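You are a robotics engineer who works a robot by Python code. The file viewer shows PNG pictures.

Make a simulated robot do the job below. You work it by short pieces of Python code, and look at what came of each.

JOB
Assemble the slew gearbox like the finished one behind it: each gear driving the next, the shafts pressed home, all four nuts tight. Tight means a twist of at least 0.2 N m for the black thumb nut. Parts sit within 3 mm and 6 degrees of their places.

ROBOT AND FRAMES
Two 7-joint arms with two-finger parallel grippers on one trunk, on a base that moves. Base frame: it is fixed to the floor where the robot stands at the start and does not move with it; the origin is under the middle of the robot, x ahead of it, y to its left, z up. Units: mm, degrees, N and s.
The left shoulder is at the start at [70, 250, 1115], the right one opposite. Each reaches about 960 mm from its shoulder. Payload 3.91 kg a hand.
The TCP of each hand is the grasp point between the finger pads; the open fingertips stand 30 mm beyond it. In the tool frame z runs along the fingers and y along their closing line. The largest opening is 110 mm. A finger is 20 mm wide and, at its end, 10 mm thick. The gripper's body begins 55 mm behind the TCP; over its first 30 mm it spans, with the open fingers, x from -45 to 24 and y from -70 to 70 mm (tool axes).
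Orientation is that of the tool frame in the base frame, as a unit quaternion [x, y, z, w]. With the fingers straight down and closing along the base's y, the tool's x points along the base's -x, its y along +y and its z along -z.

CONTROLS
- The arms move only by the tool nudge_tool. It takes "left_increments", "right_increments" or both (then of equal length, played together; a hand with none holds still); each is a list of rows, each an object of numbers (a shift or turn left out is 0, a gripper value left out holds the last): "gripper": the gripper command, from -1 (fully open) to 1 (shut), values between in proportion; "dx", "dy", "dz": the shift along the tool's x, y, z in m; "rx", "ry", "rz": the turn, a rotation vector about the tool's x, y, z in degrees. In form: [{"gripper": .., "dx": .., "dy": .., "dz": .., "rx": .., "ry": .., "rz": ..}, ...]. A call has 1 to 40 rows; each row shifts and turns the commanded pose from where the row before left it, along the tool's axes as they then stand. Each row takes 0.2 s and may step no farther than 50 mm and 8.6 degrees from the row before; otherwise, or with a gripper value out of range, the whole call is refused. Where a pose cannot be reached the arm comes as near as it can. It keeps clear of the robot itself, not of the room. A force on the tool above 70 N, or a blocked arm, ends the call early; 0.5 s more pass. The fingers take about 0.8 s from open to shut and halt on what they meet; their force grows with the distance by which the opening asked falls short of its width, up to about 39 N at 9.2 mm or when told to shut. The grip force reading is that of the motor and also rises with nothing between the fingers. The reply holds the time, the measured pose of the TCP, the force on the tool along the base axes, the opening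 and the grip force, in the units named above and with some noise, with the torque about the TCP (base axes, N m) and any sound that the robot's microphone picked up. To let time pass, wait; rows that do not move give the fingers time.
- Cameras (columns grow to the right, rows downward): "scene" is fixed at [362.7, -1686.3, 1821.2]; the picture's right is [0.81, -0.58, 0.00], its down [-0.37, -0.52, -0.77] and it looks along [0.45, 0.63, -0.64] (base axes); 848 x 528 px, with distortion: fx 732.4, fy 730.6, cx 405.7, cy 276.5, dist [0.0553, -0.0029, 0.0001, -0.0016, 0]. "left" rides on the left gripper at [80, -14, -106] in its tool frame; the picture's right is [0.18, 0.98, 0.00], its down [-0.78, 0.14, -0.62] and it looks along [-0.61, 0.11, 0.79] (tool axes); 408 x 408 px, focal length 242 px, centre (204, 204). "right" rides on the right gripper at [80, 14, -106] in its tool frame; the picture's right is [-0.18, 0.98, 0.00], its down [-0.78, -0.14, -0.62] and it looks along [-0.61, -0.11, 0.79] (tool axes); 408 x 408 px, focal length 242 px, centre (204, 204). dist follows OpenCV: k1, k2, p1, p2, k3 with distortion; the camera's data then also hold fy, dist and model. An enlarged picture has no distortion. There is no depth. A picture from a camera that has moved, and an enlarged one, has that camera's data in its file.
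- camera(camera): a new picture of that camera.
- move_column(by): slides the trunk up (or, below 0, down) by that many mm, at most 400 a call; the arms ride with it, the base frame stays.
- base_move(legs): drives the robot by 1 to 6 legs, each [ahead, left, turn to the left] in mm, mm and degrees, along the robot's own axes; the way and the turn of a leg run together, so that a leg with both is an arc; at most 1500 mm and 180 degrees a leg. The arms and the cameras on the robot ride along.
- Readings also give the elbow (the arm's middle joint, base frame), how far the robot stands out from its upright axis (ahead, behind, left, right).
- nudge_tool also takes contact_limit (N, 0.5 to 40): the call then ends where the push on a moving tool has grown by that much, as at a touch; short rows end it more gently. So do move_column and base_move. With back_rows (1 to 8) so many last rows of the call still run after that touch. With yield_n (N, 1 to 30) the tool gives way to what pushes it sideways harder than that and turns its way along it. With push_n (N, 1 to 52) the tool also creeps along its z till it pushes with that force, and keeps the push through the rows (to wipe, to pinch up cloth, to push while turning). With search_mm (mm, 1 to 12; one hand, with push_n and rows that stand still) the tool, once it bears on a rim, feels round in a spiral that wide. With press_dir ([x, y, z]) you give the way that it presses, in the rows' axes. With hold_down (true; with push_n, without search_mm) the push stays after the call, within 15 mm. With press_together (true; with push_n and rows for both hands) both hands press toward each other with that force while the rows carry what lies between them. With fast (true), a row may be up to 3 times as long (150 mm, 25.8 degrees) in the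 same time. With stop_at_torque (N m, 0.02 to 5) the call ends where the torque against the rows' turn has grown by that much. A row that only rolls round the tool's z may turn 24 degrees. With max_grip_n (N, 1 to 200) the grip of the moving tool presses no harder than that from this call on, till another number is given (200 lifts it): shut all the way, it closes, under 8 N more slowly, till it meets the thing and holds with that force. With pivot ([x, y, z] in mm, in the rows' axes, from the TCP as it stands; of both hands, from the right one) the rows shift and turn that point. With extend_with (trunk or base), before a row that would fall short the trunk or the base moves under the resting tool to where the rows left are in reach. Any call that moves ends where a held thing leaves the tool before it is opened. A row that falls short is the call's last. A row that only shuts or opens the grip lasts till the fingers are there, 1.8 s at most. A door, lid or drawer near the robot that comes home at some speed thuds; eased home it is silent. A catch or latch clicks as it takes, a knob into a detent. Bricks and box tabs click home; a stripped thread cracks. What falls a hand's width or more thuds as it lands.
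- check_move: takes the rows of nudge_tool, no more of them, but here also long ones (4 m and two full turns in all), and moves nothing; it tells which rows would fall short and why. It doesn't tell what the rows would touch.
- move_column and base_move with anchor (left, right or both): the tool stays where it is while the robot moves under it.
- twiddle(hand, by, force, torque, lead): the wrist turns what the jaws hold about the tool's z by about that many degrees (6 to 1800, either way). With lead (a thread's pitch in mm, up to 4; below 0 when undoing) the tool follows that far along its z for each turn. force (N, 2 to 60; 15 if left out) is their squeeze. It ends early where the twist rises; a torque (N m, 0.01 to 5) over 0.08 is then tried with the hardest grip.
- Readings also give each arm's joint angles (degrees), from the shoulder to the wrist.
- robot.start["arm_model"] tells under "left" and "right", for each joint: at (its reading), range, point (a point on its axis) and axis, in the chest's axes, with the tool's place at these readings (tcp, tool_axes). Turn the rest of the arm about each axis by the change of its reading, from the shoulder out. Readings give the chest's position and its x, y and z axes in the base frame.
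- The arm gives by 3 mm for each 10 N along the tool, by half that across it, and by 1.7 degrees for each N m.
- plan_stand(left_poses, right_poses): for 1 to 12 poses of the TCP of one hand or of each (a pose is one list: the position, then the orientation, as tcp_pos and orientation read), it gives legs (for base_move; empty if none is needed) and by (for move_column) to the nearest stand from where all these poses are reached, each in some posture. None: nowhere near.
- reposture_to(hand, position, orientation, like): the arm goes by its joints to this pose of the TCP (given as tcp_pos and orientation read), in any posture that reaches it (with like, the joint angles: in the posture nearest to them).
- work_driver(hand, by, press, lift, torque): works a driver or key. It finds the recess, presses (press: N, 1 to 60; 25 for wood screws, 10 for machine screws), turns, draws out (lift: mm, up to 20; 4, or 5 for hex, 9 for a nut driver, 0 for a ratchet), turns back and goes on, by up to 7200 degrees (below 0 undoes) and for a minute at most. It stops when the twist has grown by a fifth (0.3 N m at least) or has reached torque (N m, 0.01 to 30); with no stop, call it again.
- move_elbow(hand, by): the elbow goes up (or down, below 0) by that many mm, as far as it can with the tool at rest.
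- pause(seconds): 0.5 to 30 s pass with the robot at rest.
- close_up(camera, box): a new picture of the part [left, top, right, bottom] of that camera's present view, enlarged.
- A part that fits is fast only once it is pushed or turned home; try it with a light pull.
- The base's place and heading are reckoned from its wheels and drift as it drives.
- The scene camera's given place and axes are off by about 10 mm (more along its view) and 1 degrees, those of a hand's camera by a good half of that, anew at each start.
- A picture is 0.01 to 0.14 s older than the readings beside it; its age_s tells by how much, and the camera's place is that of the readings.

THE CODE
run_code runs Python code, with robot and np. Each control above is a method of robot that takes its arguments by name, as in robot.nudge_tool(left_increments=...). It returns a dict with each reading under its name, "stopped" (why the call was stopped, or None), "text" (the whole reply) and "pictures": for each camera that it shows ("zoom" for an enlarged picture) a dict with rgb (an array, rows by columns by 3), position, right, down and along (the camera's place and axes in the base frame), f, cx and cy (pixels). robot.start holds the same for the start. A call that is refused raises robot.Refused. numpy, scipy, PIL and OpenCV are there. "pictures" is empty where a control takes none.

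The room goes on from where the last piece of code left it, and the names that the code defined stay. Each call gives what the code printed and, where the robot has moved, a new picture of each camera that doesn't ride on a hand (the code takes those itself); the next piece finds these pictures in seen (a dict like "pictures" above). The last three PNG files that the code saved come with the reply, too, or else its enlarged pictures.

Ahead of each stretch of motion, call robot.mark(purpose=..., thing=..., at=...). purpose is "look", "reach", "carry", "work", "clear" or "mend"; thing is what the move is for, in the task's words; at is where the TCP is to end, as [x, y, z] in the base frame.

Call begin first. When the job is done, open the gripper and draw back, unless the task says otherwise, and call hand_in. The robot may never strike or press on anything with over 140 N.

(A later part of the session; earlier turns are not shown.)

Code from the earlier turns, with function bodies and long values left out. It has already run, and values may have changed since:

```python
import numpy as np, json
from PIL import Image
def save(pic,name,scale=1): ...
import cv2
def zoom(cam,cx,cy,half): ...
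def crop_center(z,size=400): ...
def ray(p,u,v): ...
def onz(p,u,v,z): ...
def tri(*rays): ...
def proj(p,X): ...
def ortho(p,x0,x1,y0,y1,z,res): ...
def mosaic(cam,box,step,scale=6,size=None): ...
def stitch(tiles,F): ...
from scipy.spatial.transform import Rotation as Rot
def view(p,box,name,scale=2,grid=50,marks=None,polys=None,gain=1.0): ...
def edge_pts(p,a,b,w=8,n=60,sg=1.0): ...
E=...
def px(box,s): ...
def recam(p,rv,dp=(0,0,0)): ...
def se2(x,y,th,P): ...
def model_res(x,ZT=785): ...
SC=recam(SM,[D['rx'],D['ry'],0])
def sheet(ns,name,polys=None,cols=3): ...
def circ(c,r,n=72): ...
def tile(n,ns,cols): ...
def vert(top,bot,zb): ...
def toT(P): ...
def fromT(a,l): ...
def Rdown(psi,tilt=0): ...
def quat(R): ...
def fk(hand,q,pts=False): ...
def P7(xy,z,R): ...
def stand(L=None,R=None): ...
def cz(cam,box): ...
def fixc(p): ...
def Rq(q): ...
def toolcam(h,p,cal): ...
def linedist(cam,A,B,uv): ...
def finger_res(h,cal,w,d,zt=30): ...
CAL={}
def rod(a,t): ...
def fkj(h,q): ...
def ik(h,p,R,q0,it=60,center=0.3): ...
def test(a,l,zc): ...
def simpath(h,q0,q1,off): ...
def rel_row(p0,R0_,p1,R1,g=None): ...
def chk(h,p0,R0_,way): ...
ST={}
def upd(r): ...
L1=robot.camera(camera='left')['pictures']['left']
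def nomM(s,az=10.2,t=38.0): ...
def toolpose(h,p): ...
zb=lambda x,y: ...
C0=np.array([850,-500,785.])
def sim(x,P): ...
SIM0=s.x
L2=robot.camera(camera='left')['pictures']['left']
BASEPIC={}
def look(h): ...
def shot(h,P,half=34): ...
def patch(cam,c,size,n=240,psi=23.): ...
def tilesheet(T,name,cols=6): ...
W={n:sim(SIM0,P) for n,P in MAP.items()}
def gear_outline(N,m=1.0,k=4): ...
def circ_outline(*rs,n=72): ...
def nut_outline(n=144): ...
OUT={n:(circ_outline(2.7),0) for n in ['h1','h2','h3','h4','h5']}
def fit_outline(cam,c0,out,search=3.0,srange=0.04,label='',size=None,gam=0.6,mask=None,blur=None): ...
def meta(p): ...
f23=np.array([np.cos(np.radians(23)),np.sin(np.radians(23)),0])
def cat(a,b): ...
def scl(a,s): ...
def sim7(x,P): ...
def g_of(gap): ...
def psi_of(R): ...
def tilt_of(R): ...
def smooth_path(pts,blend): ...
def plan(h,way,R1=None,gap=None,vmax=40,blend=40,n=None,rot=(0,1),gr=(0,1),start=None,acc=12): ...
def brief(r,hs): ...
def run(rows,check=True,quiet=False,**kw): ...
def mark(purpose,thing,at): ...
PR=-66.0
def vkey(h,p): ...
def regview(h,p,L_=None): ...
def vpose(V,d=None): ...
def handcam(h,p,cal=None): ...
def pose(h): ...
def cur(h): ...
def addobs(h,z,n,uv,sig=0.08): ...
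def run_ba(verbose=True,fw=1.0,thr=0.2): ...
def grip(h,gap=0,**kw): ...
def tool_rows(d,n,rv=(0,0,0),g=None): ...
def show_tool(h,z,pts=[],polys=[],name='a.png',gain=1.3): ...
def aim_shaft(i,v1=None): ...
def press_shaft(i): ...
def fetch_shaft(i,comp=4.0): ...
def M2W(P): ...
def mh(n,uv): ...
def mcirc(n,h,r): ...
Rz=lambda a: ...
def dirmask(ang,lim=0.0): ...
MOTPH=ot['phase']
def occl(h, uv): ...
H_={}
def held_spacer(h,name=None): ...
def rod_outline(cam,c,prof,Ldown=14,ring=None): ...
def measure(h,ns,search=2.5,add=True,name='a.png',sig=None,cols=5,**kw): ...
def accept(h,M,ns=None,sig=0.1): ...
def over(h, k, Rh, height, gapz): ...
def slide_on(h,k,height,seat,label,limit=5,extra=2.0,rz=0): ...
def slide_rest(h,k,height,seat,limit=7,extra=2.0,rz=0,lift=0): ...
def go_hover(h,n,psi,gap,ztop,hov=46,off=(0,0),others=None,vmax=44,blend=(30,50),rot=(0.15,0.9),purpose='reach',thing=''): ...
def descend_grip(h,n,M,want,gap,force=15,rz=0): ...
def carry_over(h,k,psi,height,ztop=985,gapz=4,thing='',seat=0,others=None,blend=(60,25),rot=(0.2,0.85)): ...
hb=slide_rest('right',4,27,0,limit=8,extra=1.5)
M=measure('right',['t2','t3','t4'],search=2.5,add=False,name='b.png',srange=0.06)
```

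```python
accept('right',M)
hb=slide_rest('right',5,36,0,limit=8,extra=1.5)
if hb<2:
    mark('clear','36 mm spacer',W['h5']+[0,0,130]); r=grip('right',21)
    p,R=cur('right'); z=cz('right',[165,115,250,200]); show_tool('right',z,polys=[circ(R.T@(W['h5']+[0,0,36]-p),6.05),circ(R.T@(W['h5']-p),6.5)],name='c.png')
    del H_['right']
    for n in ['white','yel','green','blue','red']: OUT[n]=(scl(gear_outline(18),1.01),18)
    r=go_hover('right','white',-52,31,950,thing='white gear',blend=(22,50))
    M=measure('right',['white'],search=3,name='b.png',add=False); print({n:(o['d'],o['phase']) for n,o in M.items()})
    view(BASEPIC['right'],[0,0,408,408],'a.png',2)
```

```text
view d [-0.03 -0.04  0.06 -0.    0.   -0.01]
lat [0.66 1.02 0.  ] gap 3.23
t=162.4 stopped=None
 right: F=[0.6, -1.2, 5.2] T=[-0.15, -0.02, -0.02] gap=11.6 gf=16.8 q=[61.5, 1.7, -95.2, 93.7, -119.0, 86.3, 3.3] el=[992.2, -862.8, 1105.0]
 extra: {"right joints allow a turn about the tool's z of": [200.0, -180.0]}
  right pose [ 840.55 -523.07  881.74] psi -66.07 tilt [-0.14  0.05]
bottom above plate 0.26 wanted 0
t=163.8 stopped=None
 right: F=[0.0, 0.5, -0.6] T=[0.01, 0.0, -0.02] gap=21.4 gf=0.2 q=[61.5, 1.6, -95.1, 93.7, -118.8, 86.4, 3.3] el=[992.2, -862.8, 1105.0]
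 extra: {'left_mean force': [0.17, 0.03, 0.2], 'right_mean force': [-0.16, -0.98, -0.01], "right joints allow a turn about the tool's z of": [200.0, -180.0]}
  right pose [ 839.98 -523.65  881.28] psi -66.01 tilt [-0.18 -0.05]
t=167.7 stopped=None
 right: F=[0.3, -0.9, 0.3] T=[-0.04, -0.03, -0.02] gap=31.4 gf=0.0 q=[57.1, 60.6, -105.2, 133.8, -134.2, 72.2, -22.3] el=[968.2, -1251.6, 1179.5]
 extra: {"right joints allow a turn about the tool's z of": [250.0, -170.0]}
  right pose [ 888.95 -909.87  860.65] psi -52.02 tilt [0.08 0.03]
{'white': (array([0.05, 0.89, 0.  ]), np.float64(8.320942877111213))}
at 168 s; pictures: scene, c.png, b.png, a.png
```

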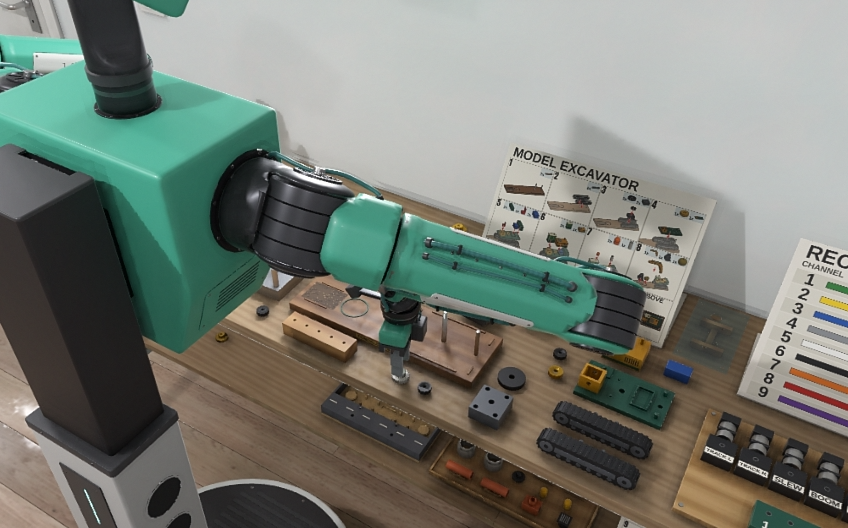

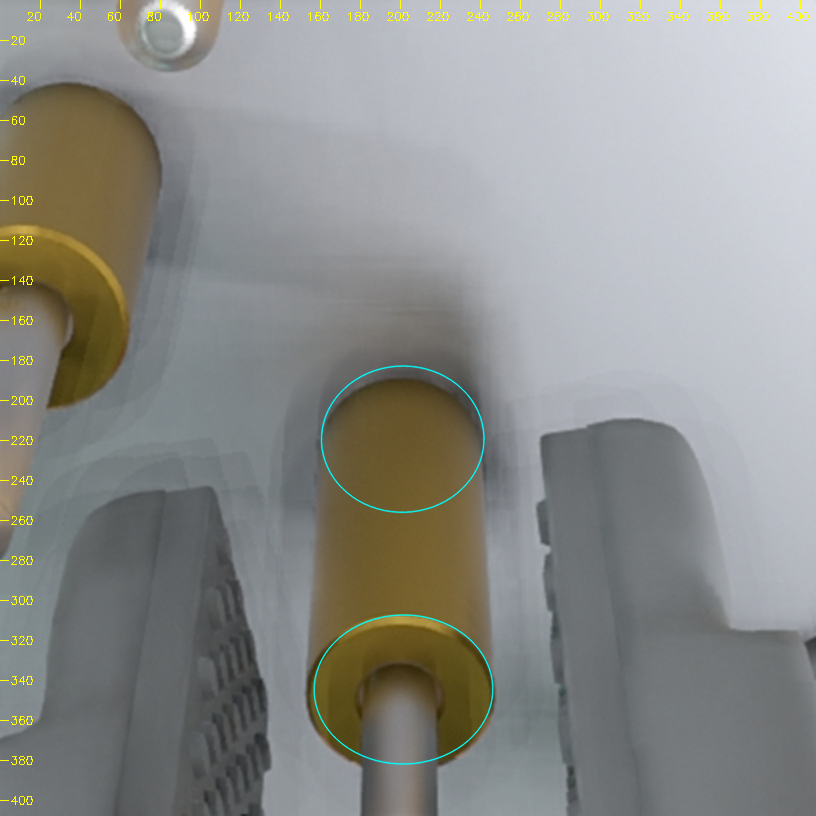

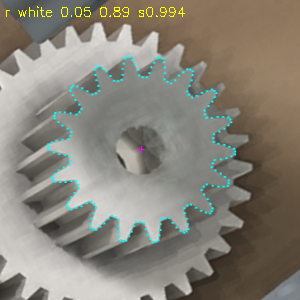

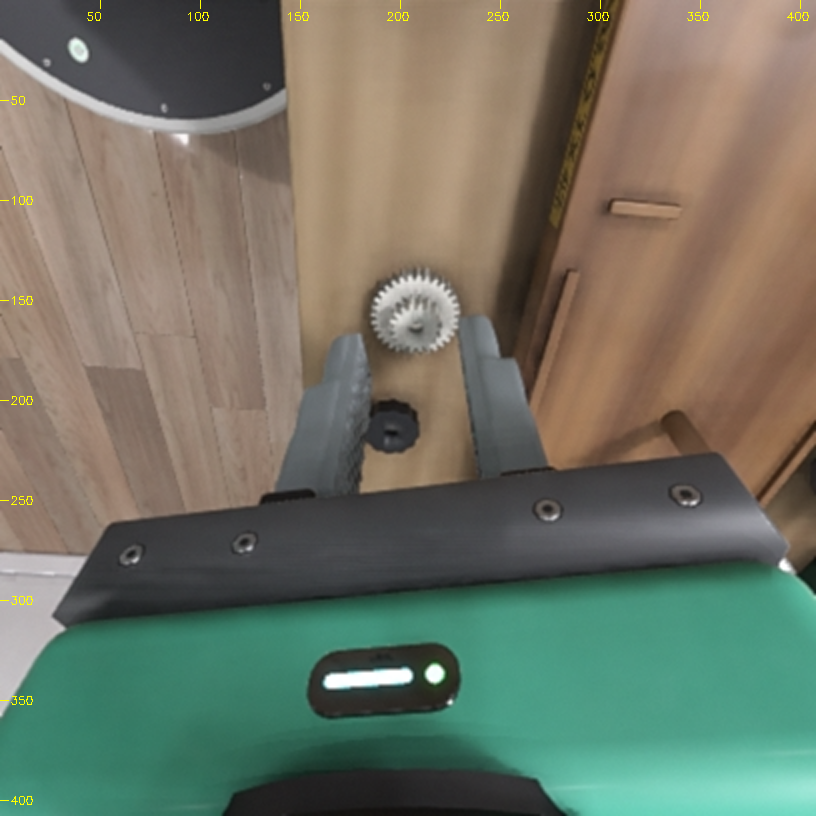

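```python
NW=dict(white=32,yel=36,green=40,blue=44,red=50); GH=dict(white=17,yel=17,green=17,blue=17,red=30)
def held_gear(h,name='a.png'):
    Hh=H_[h]; n=Hh['n']; t=Hh['top'].copy(); rw=NW[n]/2+1; zw=GH[n]-8
    tc0=toolcam(h,BASEPIC[h],CAL[h]); uv=proj(tc0,circ(t+[0,0,zw],rw+2)); c=(uv.min(0)+uv.max(0))/2; hf=max(34,int(np.ptp(uv,axis=0).max()/2+2))
    z=cz(h,[c[0]-hf,c[1]-hf,c[0]+hf,c[1]+hf]); tc=toolcam(h,z,CAL[h]); s=1 if h=='left' else -1
    ow=fit_outline(tc,t+[0,0,zw],(gear_outline(NW[n],k=2),NW[n]),search=1.6,srange=0.02,mask=lambda Q:((Q[:,0]>11.5)|((Q[:,0]<0)&(np.abs(Q[:,1]-s*2.5)<6)))*1.0,label='wheel')
    ot=fit_outline(tc,t,(scl(gear_outline(18),1.005),18),search=1.6,srange=0.02,mask=lambda Q:(np.abs(Q[:,1]-s*1)<6.5)*1.0,label='pinion')
    print('wheel',ow['c'],round(ow['scale'],4),round(ow['phase'],2),'pinion',ot['c'],round(ot['scale'],4),round(ot['phase'],2))
    Hh['top']=np.r_[(ow['c'][:2]+ot['c'][:2])/2,t[2]]; Hh['wph']=ow['phase']; Hh['pph']=ot['phase']
    v=show_tool(h,z,name=None); Image.fromarray(np.hstack([v,cv2.resize(np.vstack([ow['vis'],ot['vis']]),(408,816))])).save(name)
accept('right',M); M['white']['c']=W['white']
descend_grip('right','white',M,(0,0,22.6),28,force=18)
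held_gear('right'); print(H_['right'])
```

```text
view d [-0.07 -0.42  0.16 -0.01  0.   -0.  ]
seen in tool [ 0.3   1.18 44.05]
t=168.5 stopped=None
 right: F=[0.6, 0.7, -0.3] T=[0.01, -0.03, 0.01] gap=28.5 gf=0.0 q=[55.2, 59.2, -105.7, 131.0, -135.9, 70.6, -22.3] el=[968.7, -1247.2, 1167.2]
 extra: {"right joints allow a turn about the tool's z of": [250.0, -170.0]}
  right pose [ 890.   -908.82  839.87] psi -52.01 tilt [ 0.02 -0.13]
t=169.8 stopped=None
 right: F=[0.8, -0.5, 2.7] T=[-0.01, 0.02, -0.01] gap=16.4 gf=19.0 q=[55.2, 59.3, -105.7, 131.0, -135.9, 70.5, -22.4] el=[968.6, -1243.2, 1167.9]
 extra: {'left_mean force': [0.14, -0.14, 0.1], 'right_mean force': [0.08, 0.07, 0.69], "right joints allow a turn about the tool's z of": [250.0, -170.0]}
  right pose [ 890.51 -909.03  840.3 ] psi -52.01 tilt [ 0.05 -0.06]
z 23.108195800955528 23.536794303351787 22.6
wheel [ 0.64  0.13 32.08] 1.0006 2.71 pinion [ 0.39  0.08 23.08] 1.004 0.0
{'n': 'white', 'top': array([ 0.51,  0.1 , 23.08]), 'R': array([[-0.62,  0.79,  0.  ],
       [ 0.79,  0.62, -0.  ],
       [-0.  ,  0.  , -1.  ]]), 'gap': 16.4, 'wph': np.float64(2.7085003816291464), 'pph': np.float64(0.004214047855791323)}
at 170 s; pictures: scene, a.png
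```

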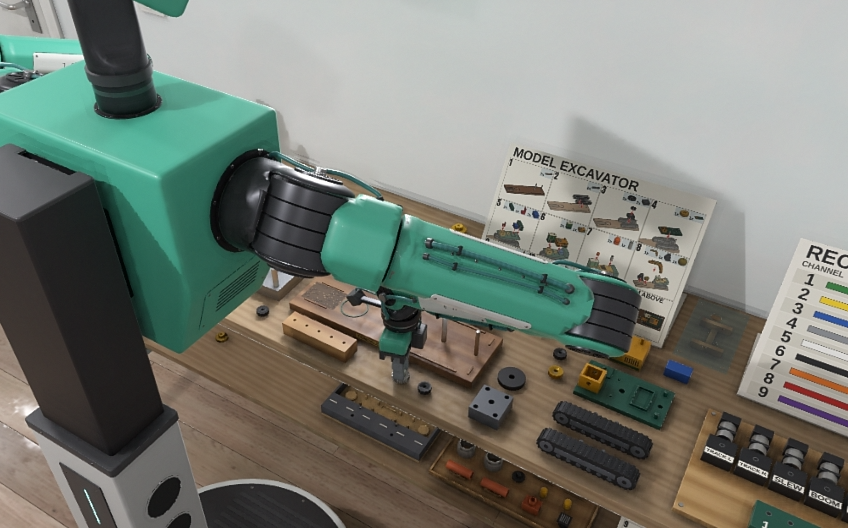

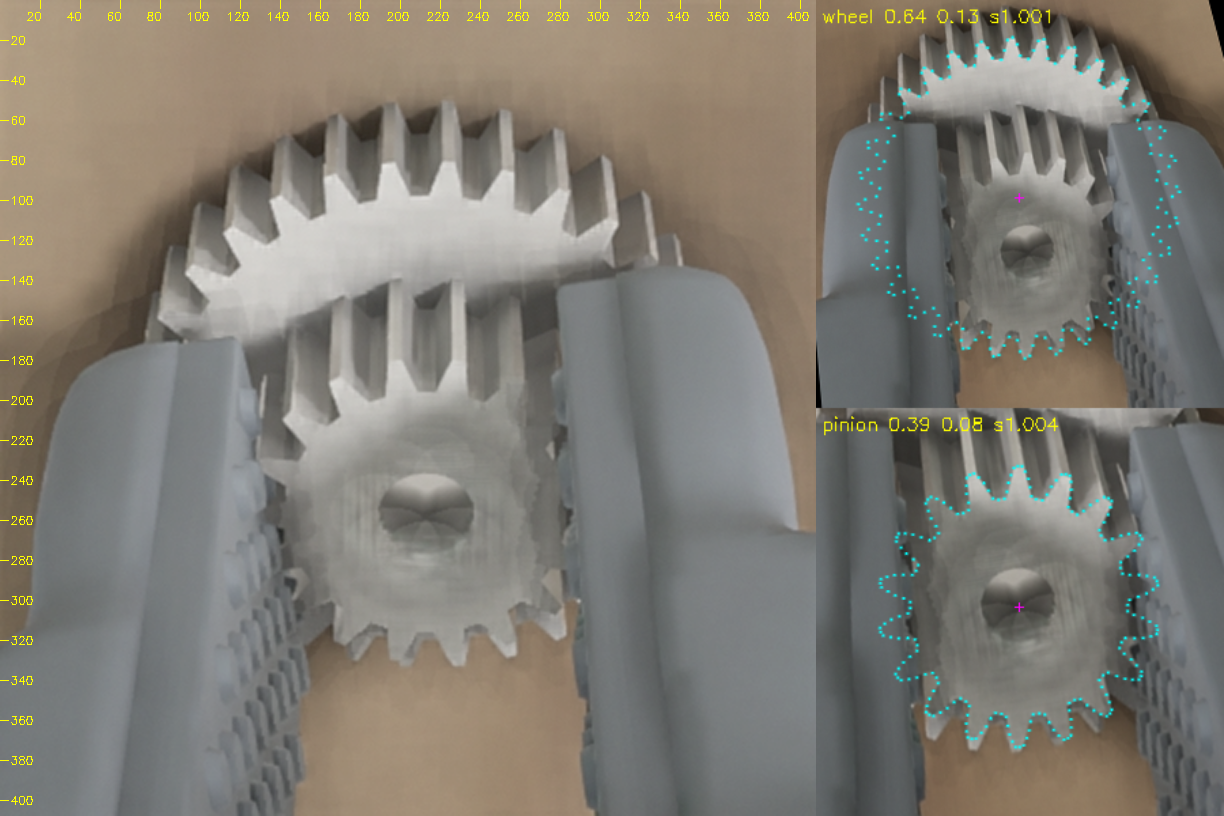

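```python
def mesh_psi(h,k,prev_phase,near):
    Np=14 if k==1 else 18; Nw=NW[H_[h]['n']]; a=W['m0'] if k==1 else W[f'h{k-1}']; b=W[f'h{k}']; th=np.degrees(np.arctan2(b[1]-a[1],b[0]-a[0]))
    dp=(prev_phase-th+180/Np)%(360/Np)-180/Np
    fw=th+180-dp*Np/Nw+180/Nw; psi=fw-180+H_[h]['wph']; pt=360/Nw
    return near+(psi-near+pt/2)%pt-pt/2
psi=mesh_psi('right',1,MOTPH,-52); print(psi)
carry_over('right',1,psi,17,ztop=980,thing='white gear')
W['mtop']=W['m0']+[0,0,14]; OUT['mtop']=(scl(gear_outline(14),1.01),14)
M=measure('right',['stFL','stBL','mtop'],search=2.5,add=False,name='b.png',srange=0.04); print({n:(o['d'],o['phase']) for n,o in M.items()})
held_gear('right')
```

```text
-48.221994870765386
t=174.0 stopped=None
 right: F=[0.2, 0.5, -1.0] T=[-0.01, 0.02, 0.0] gap=16.4 gf=18.7 q=[67.5, -12.5, -95.4, 82.3, -112.1, 86.7, -12.5] el=[959.6, -771.1, 1148.8]
 extra: {"right joints allow a turn about the tool's z of": [190.0, -160.0]}
  right pose [ 796.79 -434.12  928.16] psi -48.08 tilt [0.13 0.11]
{'stFL': (array([0.28, 0.5 , 0.  ]), 0), 'stBL': (array([0.17, 0.65, 0.  ]), 0), 'mtop': (array([0.62, 1.15, 0.  ]), np.float64(13.273838901950624))}
wheel [ 0.66  0.11 32.08] 0.9991 2.75 pinion [ 0.4   0.11 23.08] 1.0063 19.87
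at 174 s; pictures: scene, b.png, a.png
```

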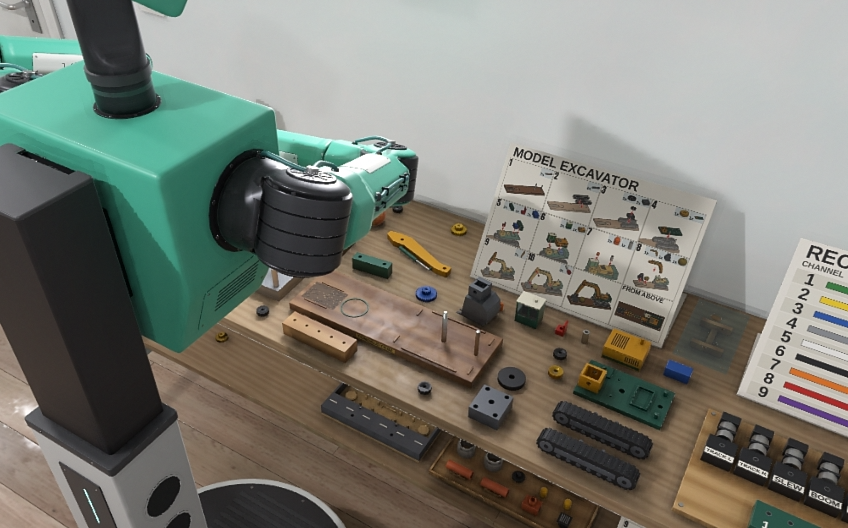

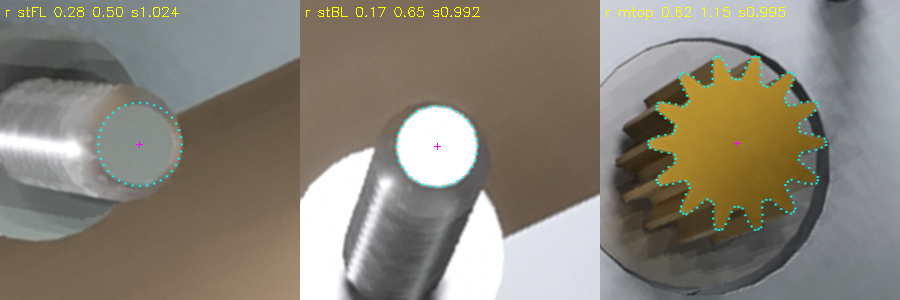

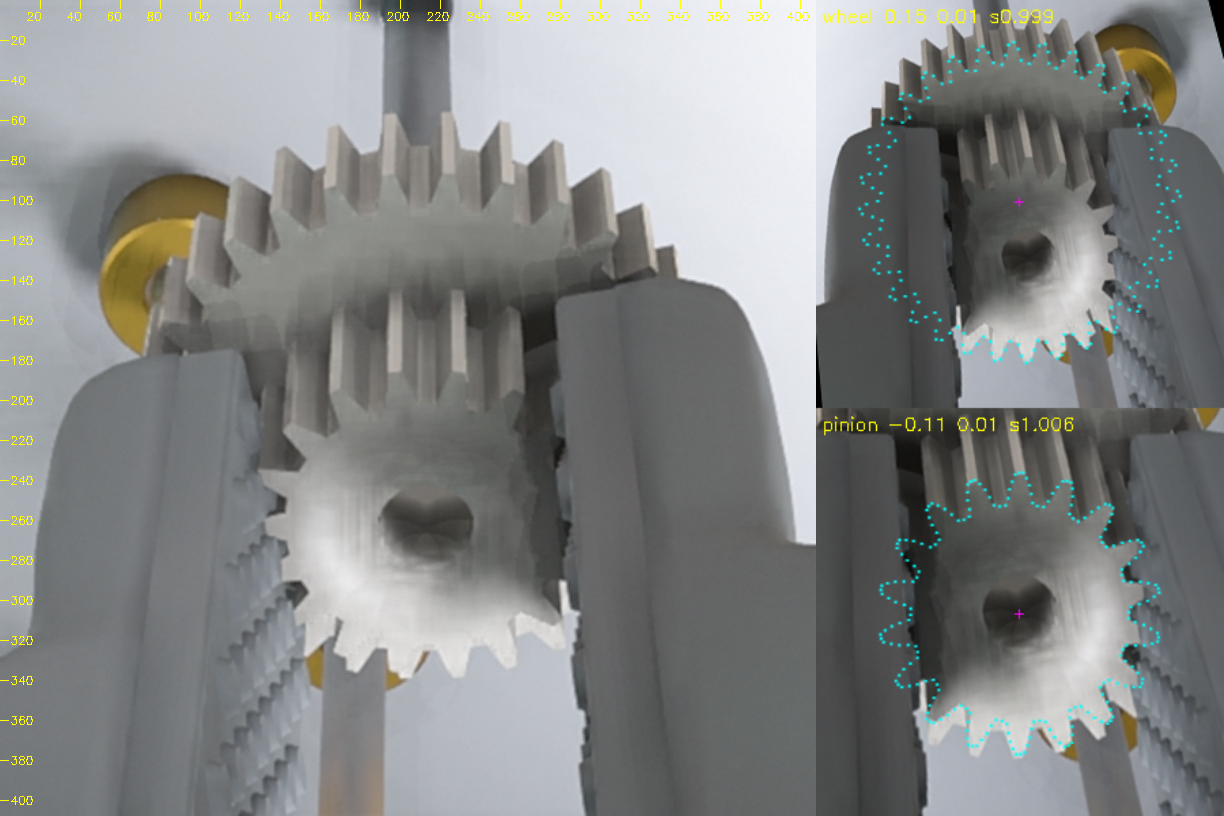

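```python
def mesh_psi(h,k,prev_phase,near,a=None):
    Np=14 if k==1 else 18; Nw=NW[H_[h]['n']]; a=W[f'h{k-1}'] if a is None else a; b=W[f'h{k}']; th=np.degrees(np.arctan2(b[1]-a[1],b[0]-a[0]))
    dp=(prev_phase-th+180/Np)%(360/Np)-180/Np
    fw=th+180-dp*Np/Nw+180/Nw; psi=fw-180+H_[h]['wph']; pt=360/Nw
    return near+(psi-near+pt/2)%pt-pt/2
mc=W['m0']+M['mtop']['d']-(M['stFL']['d']+M['stBL']['d'])/2
accept('right',M,['stFL','stBL']); p,R=cur('right')
psi=mesh_psi('right',1,M['mtop']['phase'],psi_of(R),mc); print(psi,psi_of(R))
hb=slide_rest('right',1,17,0,limit=8,extra=1.5,rz=-(psi-psi_of(R)))
p,R=cur('right'); z=cz('right',[155,105,265,215]); show_tool('right',z,polys=[circ(R.T@(W['h1']+[0,0,8]-p),17)]);
```

```text
view d [-0.23 -0.45  0.07 -0.01  0.   -0.02]
-50.661683988913126 -48.10153054842928
lat [-0.88 -0.54 -0.  ] gap 2.71
t=177.2 stopped=None
 right: F=[-1.7, 2.1, 4.5] T=[-0.01, 0.11, 0.01] gap=16.4 gf=18.7 q=[62.6, -12.8, -98.4, 77.3, -116.0, 82.5, -12.5] el=[943.8, -774.6, 1119.6]
 extra: {"right joints allow a turn about the tool's z of": [170.0, -160.0]}
  right pose [ 797.72 -435.78  869.83] psi -50.73 tilt [-0.08  0.15]
bottom above plate 0.7 wanted 0
at 177 s; pictures: scene, a.png
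```

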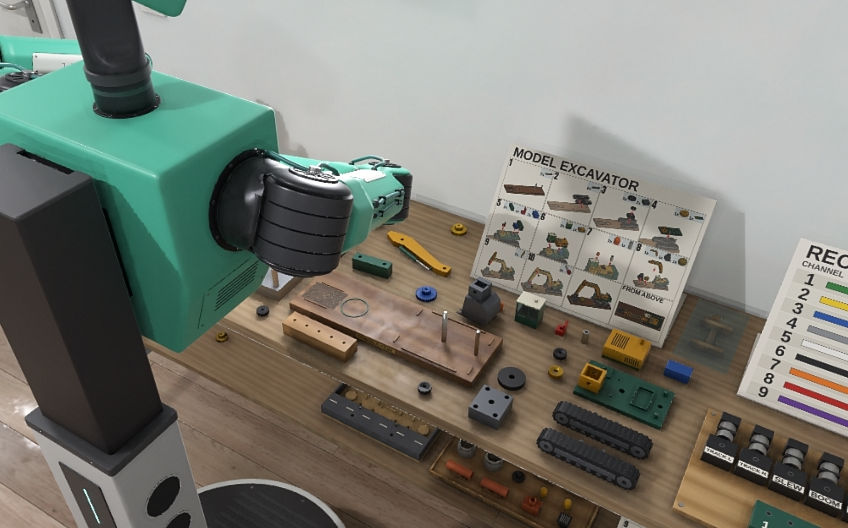

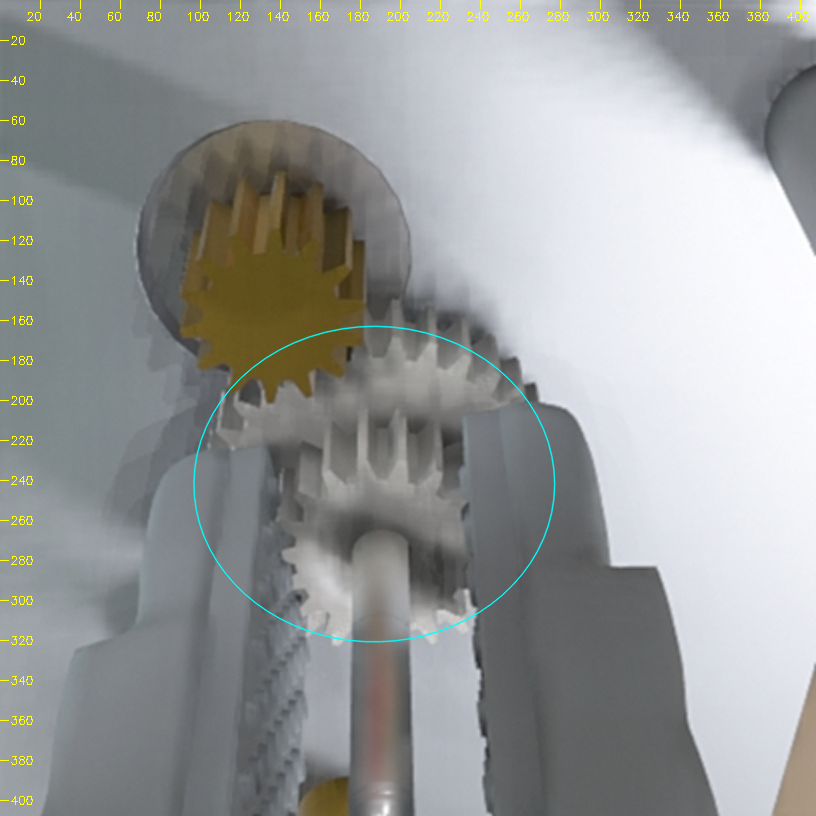

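```python
def seated(h,k,n,zexp,name='a.png'):
    c=W[f'h{k}']+[0,0,zexp]; cam0=handcam(h,BASEPIC[h]); uv=proj(cam0,circ(c-[0,0,GH[n]-8],NW[n]/2+4)); cc=(uv.min(0)+uv.max(0))/2; hf=max(34,int(np.ptp(uv,axis=0).max()/2+6))
    z=cz(h,[cc[0]-hf,cc[1]-hf,cc[0]+hf,cc[1]+hf]); p,R=cur(h)
    ot=fit_outline(handcam(h,z),c,(scl(gear_outline(18),1.005),18),search=2.5,srange=0.02,label='pinion')
    d=R.T@(ot['c']-c); print(n,'pinion offset in tool',d,'-> height error about',round(-d[0]*(106+(R.T@(c-p))[2])/80,1),'phase',round(ot['phase'],2))
    v=show_tool(h,z,name=None); Image.fromarray(np.hstack([v,cv2.resize(ot['vis'],(816,816))])).save(name); return ot['phase']
mark('clear','white gear',W['h1']+[0,0,130]); r=grip('right',27); del H_['right']
M=measure('right',['stFL','stBL'],search=2.5,add=False,name='b.png',srange=0.04); accept('right',M)
PH={1:seated('right',1,'white',17)}
# wall: skirting foot in the early left picture, brought into this stand's frame
def first2now(P):
    Pm=((np.asarray(P)-SIM0[:3]-C0)@Rot.from_euler('z',SIM0[3],degrees=True).as_matrix())/SIM0[4]+C0; return M2W(Pm)
print('back edge',toT(M2W(onz(SC,*E['back'][0],785))),toT(M2W(onz(SC,*E['back'][1],785))),'yel',toT(W['yel']),'n3',toT(W['n3']))
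c2=dict(toolcam('left',L2,CAL['left'])); cL2=handcam('left',L2)
for uv in [(150,199),(250,212),(400,231)]: print(toT(onz(cL2,*uv,800)))
view(L1,[200,100,408,260],'c.png',5,grid=20);
```

```text
t=178.2 stopped=None
 right: F=[0.5, 0.2, -1.1] T=[0.01, 0.02, -0.02] gap=27.3 gf=0.1 q=[62.6, -12.9, -98.4, 77.2, -115.9, 82.7, -12.5] el=[946.3, -773.6, 1121.0]
 extra: {'left_mean force': [-0.11, -0.33, -0.2], 'right_mean force': [-0.41, -0.11, 0.23], "right joints allow a turn about the tool's z of": [170.0, -160.0]}
  right pose [ 797.14 -434.87  870.68] psi -50.74 tilt [-0.01 -0.16]
view d [ 0.54 -0.28 -0.47 -0.01  0.    0.  ]
white pinion offset in tool [-0.72  0.07  0.  ] -> height error about 1.2 phase 9.35
back edge [ 990.35 -208.61] [  997.64 -1723.38] yel [  935.33 -1054.96] n3 [ 928.62 -887.87]
[  993.98 -1105.37]
[ 992.89 -766.51]
[ 988.73 -194.29]
at 178 s; pictures: scene, b.png, a.png, c.png
```

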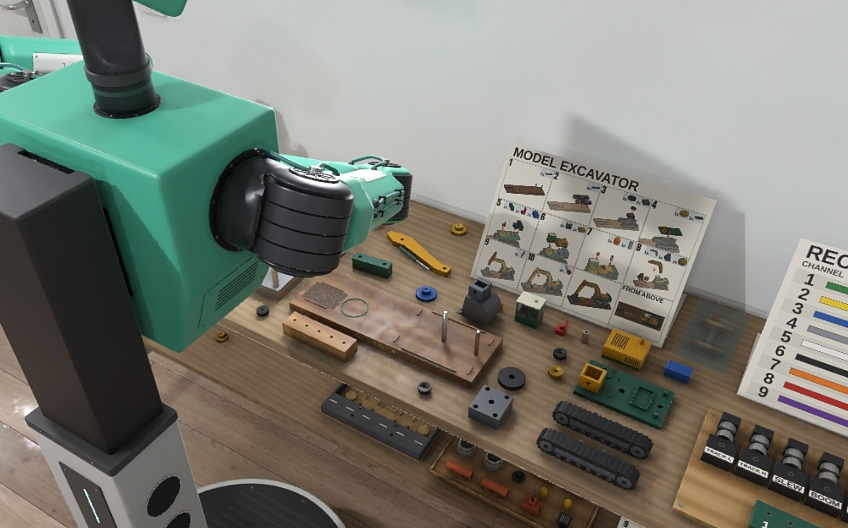

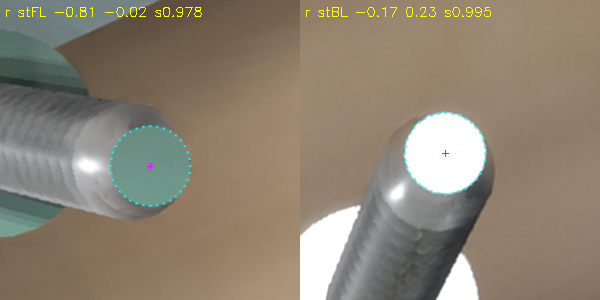

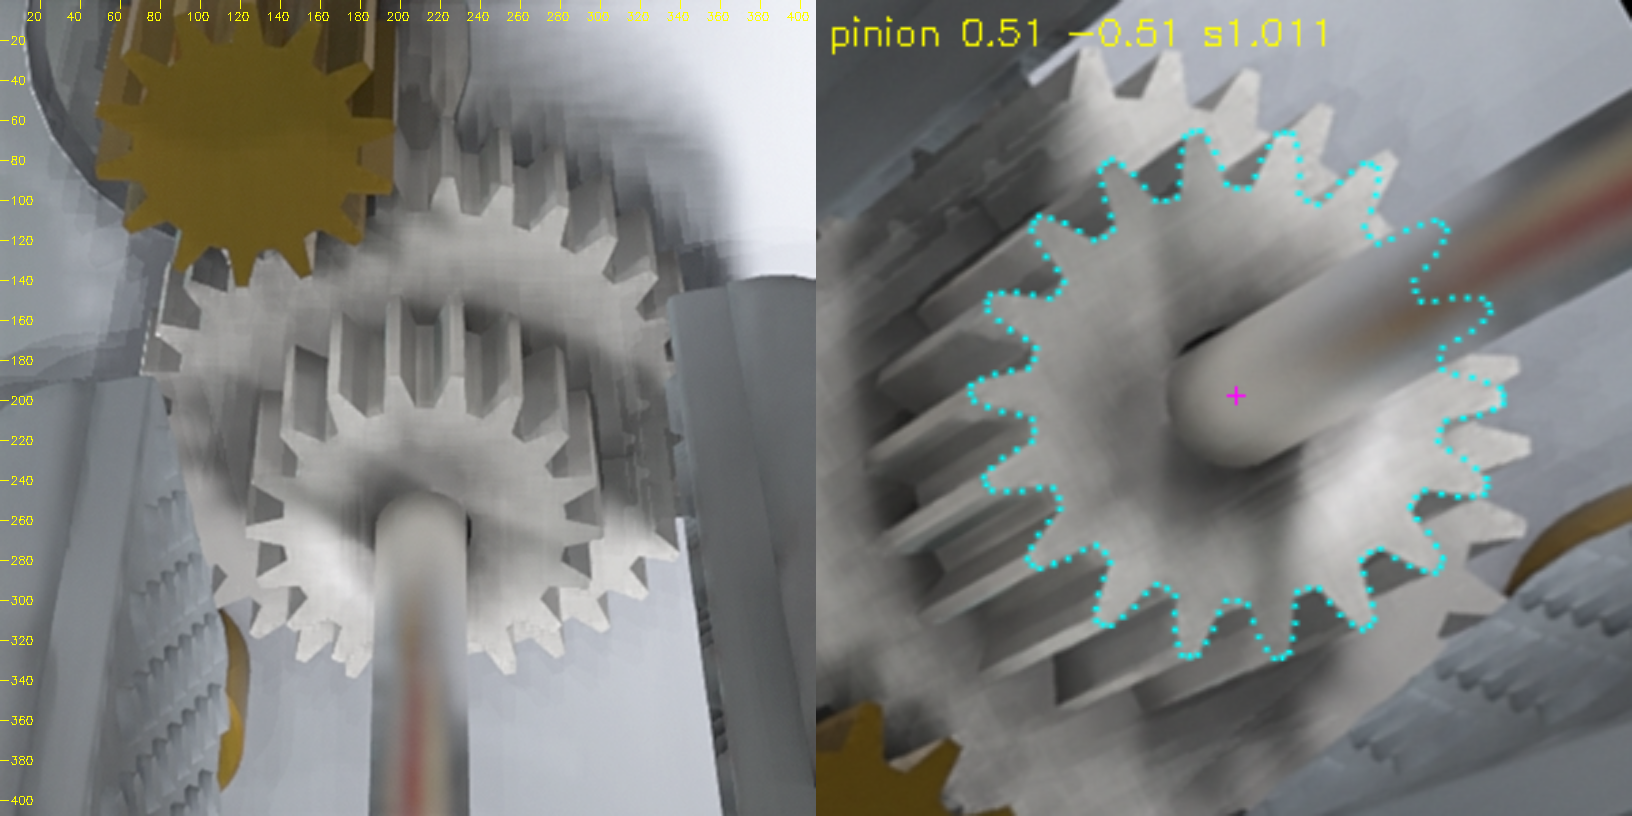

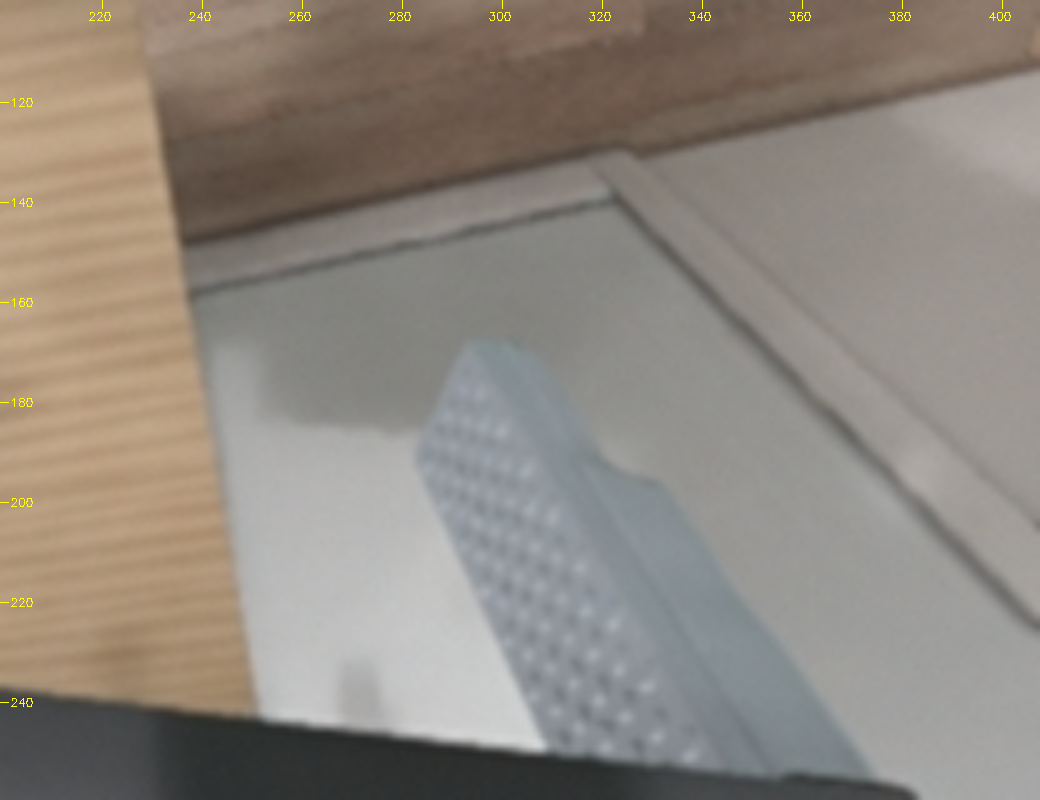

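```python
t,R=toolpose('left',L1); c=toolcam('left',L1,CAL['left'])
for k in('right','down','along'): c[k]=R@c[k]
c['position']=t+R@c['position']
for uv in [(240,148),(280,139),(315,131),(335,130.3),(370,122.3),(405,114)]: print(uv,toT(first2now(onz(c,*uv,0))))
print('corner',toT(first2now(onz(c,221.5,78,787.4))))
S1=robot.camera(camera='scene')['pictures']['scene']; save(S1,'a.png',1.5)
z=cz('scene',[300,110,460,250]); save(z,'b.png',1.3)
```

```text
(240, 148) [ 984.23 -126.27]
(280, 139) [983.48 121.32]
(315, 131) [982.06 329.03]
(335, 130.3) [1006.16  446.35]
(370, 122.3) [1004.32  643.68]
(405, 114) [1000.69  833.15]
corner [ 412.56 -188.72]
at 178 s; pictures: a.png, b.png
```

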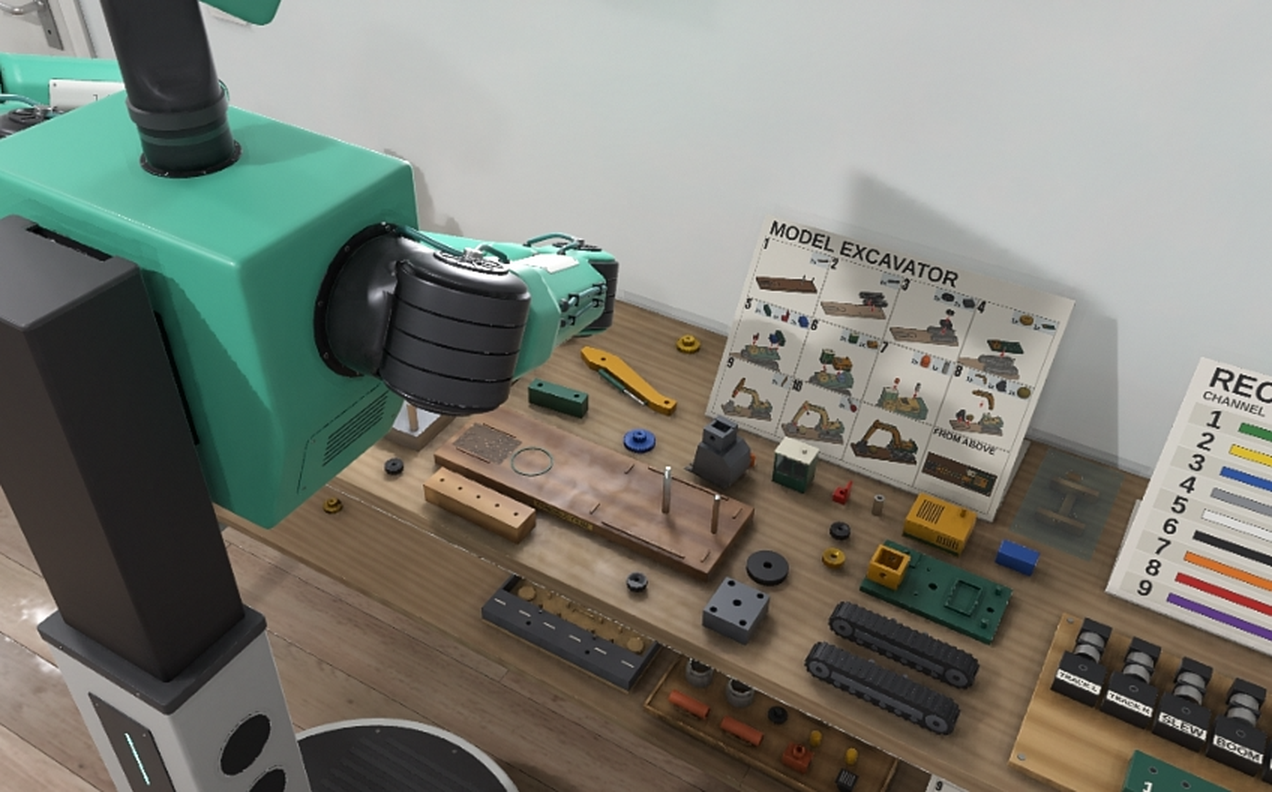

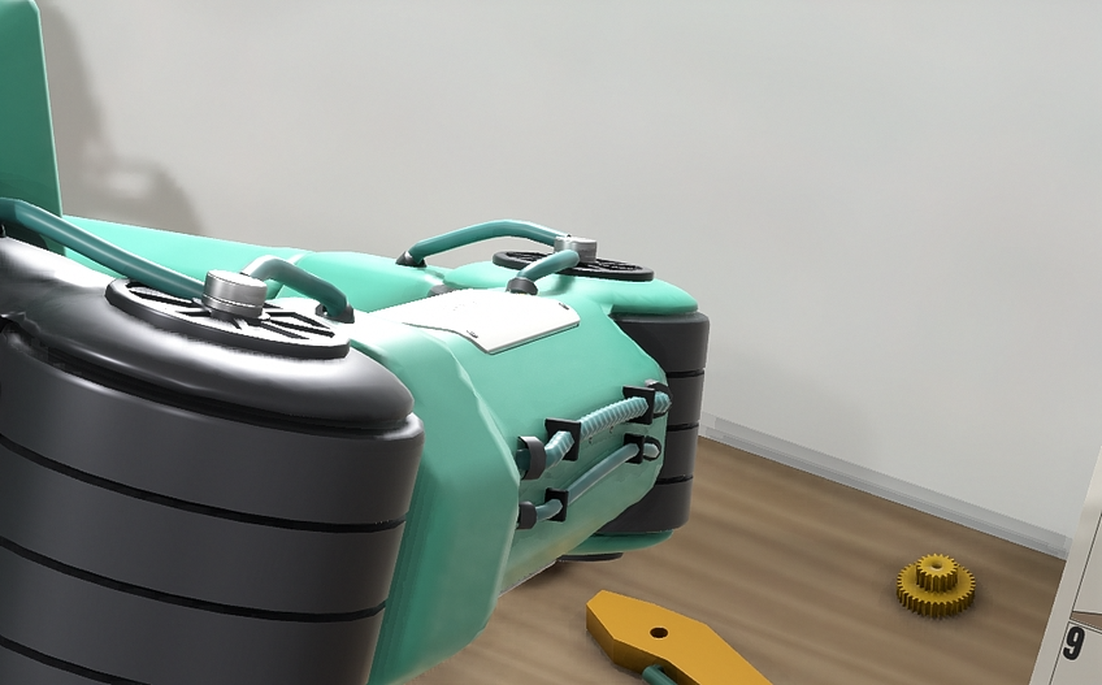

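```python
p,R=pose('right'); Rh=Rdown(23,8); print(Rh[:,2])
tg=W['yel']+[0,0,22]-Rh@np.array([0,0,23.5])
mark('reach','yellow gear',tg-[0,0,22])
mid=np.r_[tg[:2]-30*f23[:2],945]
rows=plan('right',[[p[0],p[1],965],mid,tg],Rh,gap=31,blend=[22,50],rot=(0.2,0.75),gr=(0.2,0.8),vmax=40,acc=9)
g2=plan('right',[tg-[0,0,24]],Rh,start=(tg,Rh))
print(len(rows),robot.check_move(right_increments=rows+g2)['text'])
Cx=np.array(ST['chest axes']).T; q,e,m,el=ik('right',Cx.T@(tg-[0,0,22]-ST['chest position']),Cx.T@Rh,ST['right_joint angles']); print(q,e,toT(Cx@el+ST['chest position']),(Cx@el+ST['chest position'])[2])
```

```text
[ 0.13  0.05 -0.99]
24 every row is in reach
[  70.04    7.13  -95.9    36.15  -99.79   62.28 -147.12] 4.547086286777184e-13 [  599.53 -1215.4 ] 1162.1111306437288
at 178 s; pictures: scene
```

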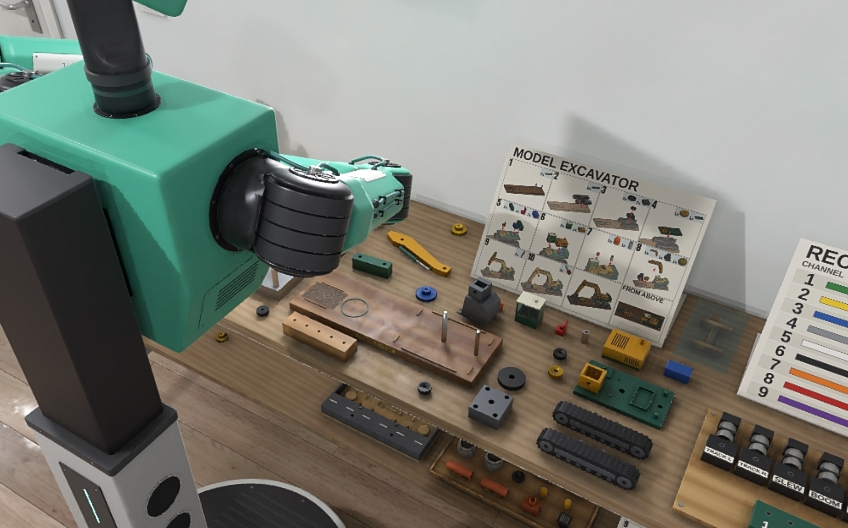

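```python
r=run({'right':rows})
M=measure('right',['yel'],search=4,name='b.png',add=False); print({n:(o['d'],o['phase']) for n,o in M.items()})
Image.fromarray(np.hstack([view(BASEPIC['right'],[0,0,408,408],None,2),view(M['yel']['z'],[0,0,408,408],None,2)])).save('a.png')
z=cz('scene',[400,110,540,250]); save(z,'c.png',1.0)
```

```text
t=183.6 stopped=None
 right: F=[0.2, 1.0, -0.5] T=[0.01, -0.02, 0.03] gap=30.6 gf=0.0 q=[72.3, 10.5, -95.8, 43.9, -101.2, 64.4, -142.8] el=[1039.0, -906.6, 1176.3]
 extra: {"right joints allow a turn about the tool's z of": [320.0, -20.0]}
  right pose [1270.2  -608.04  862.08] psi 22.97 tilt [7.57 3.28]
{'yel': (array([-0.1 , -0.87,  0.  ]), np.float64(18.090386678254387))}
at 184 s; pictures: scene, b.png, a.png, c.png
```

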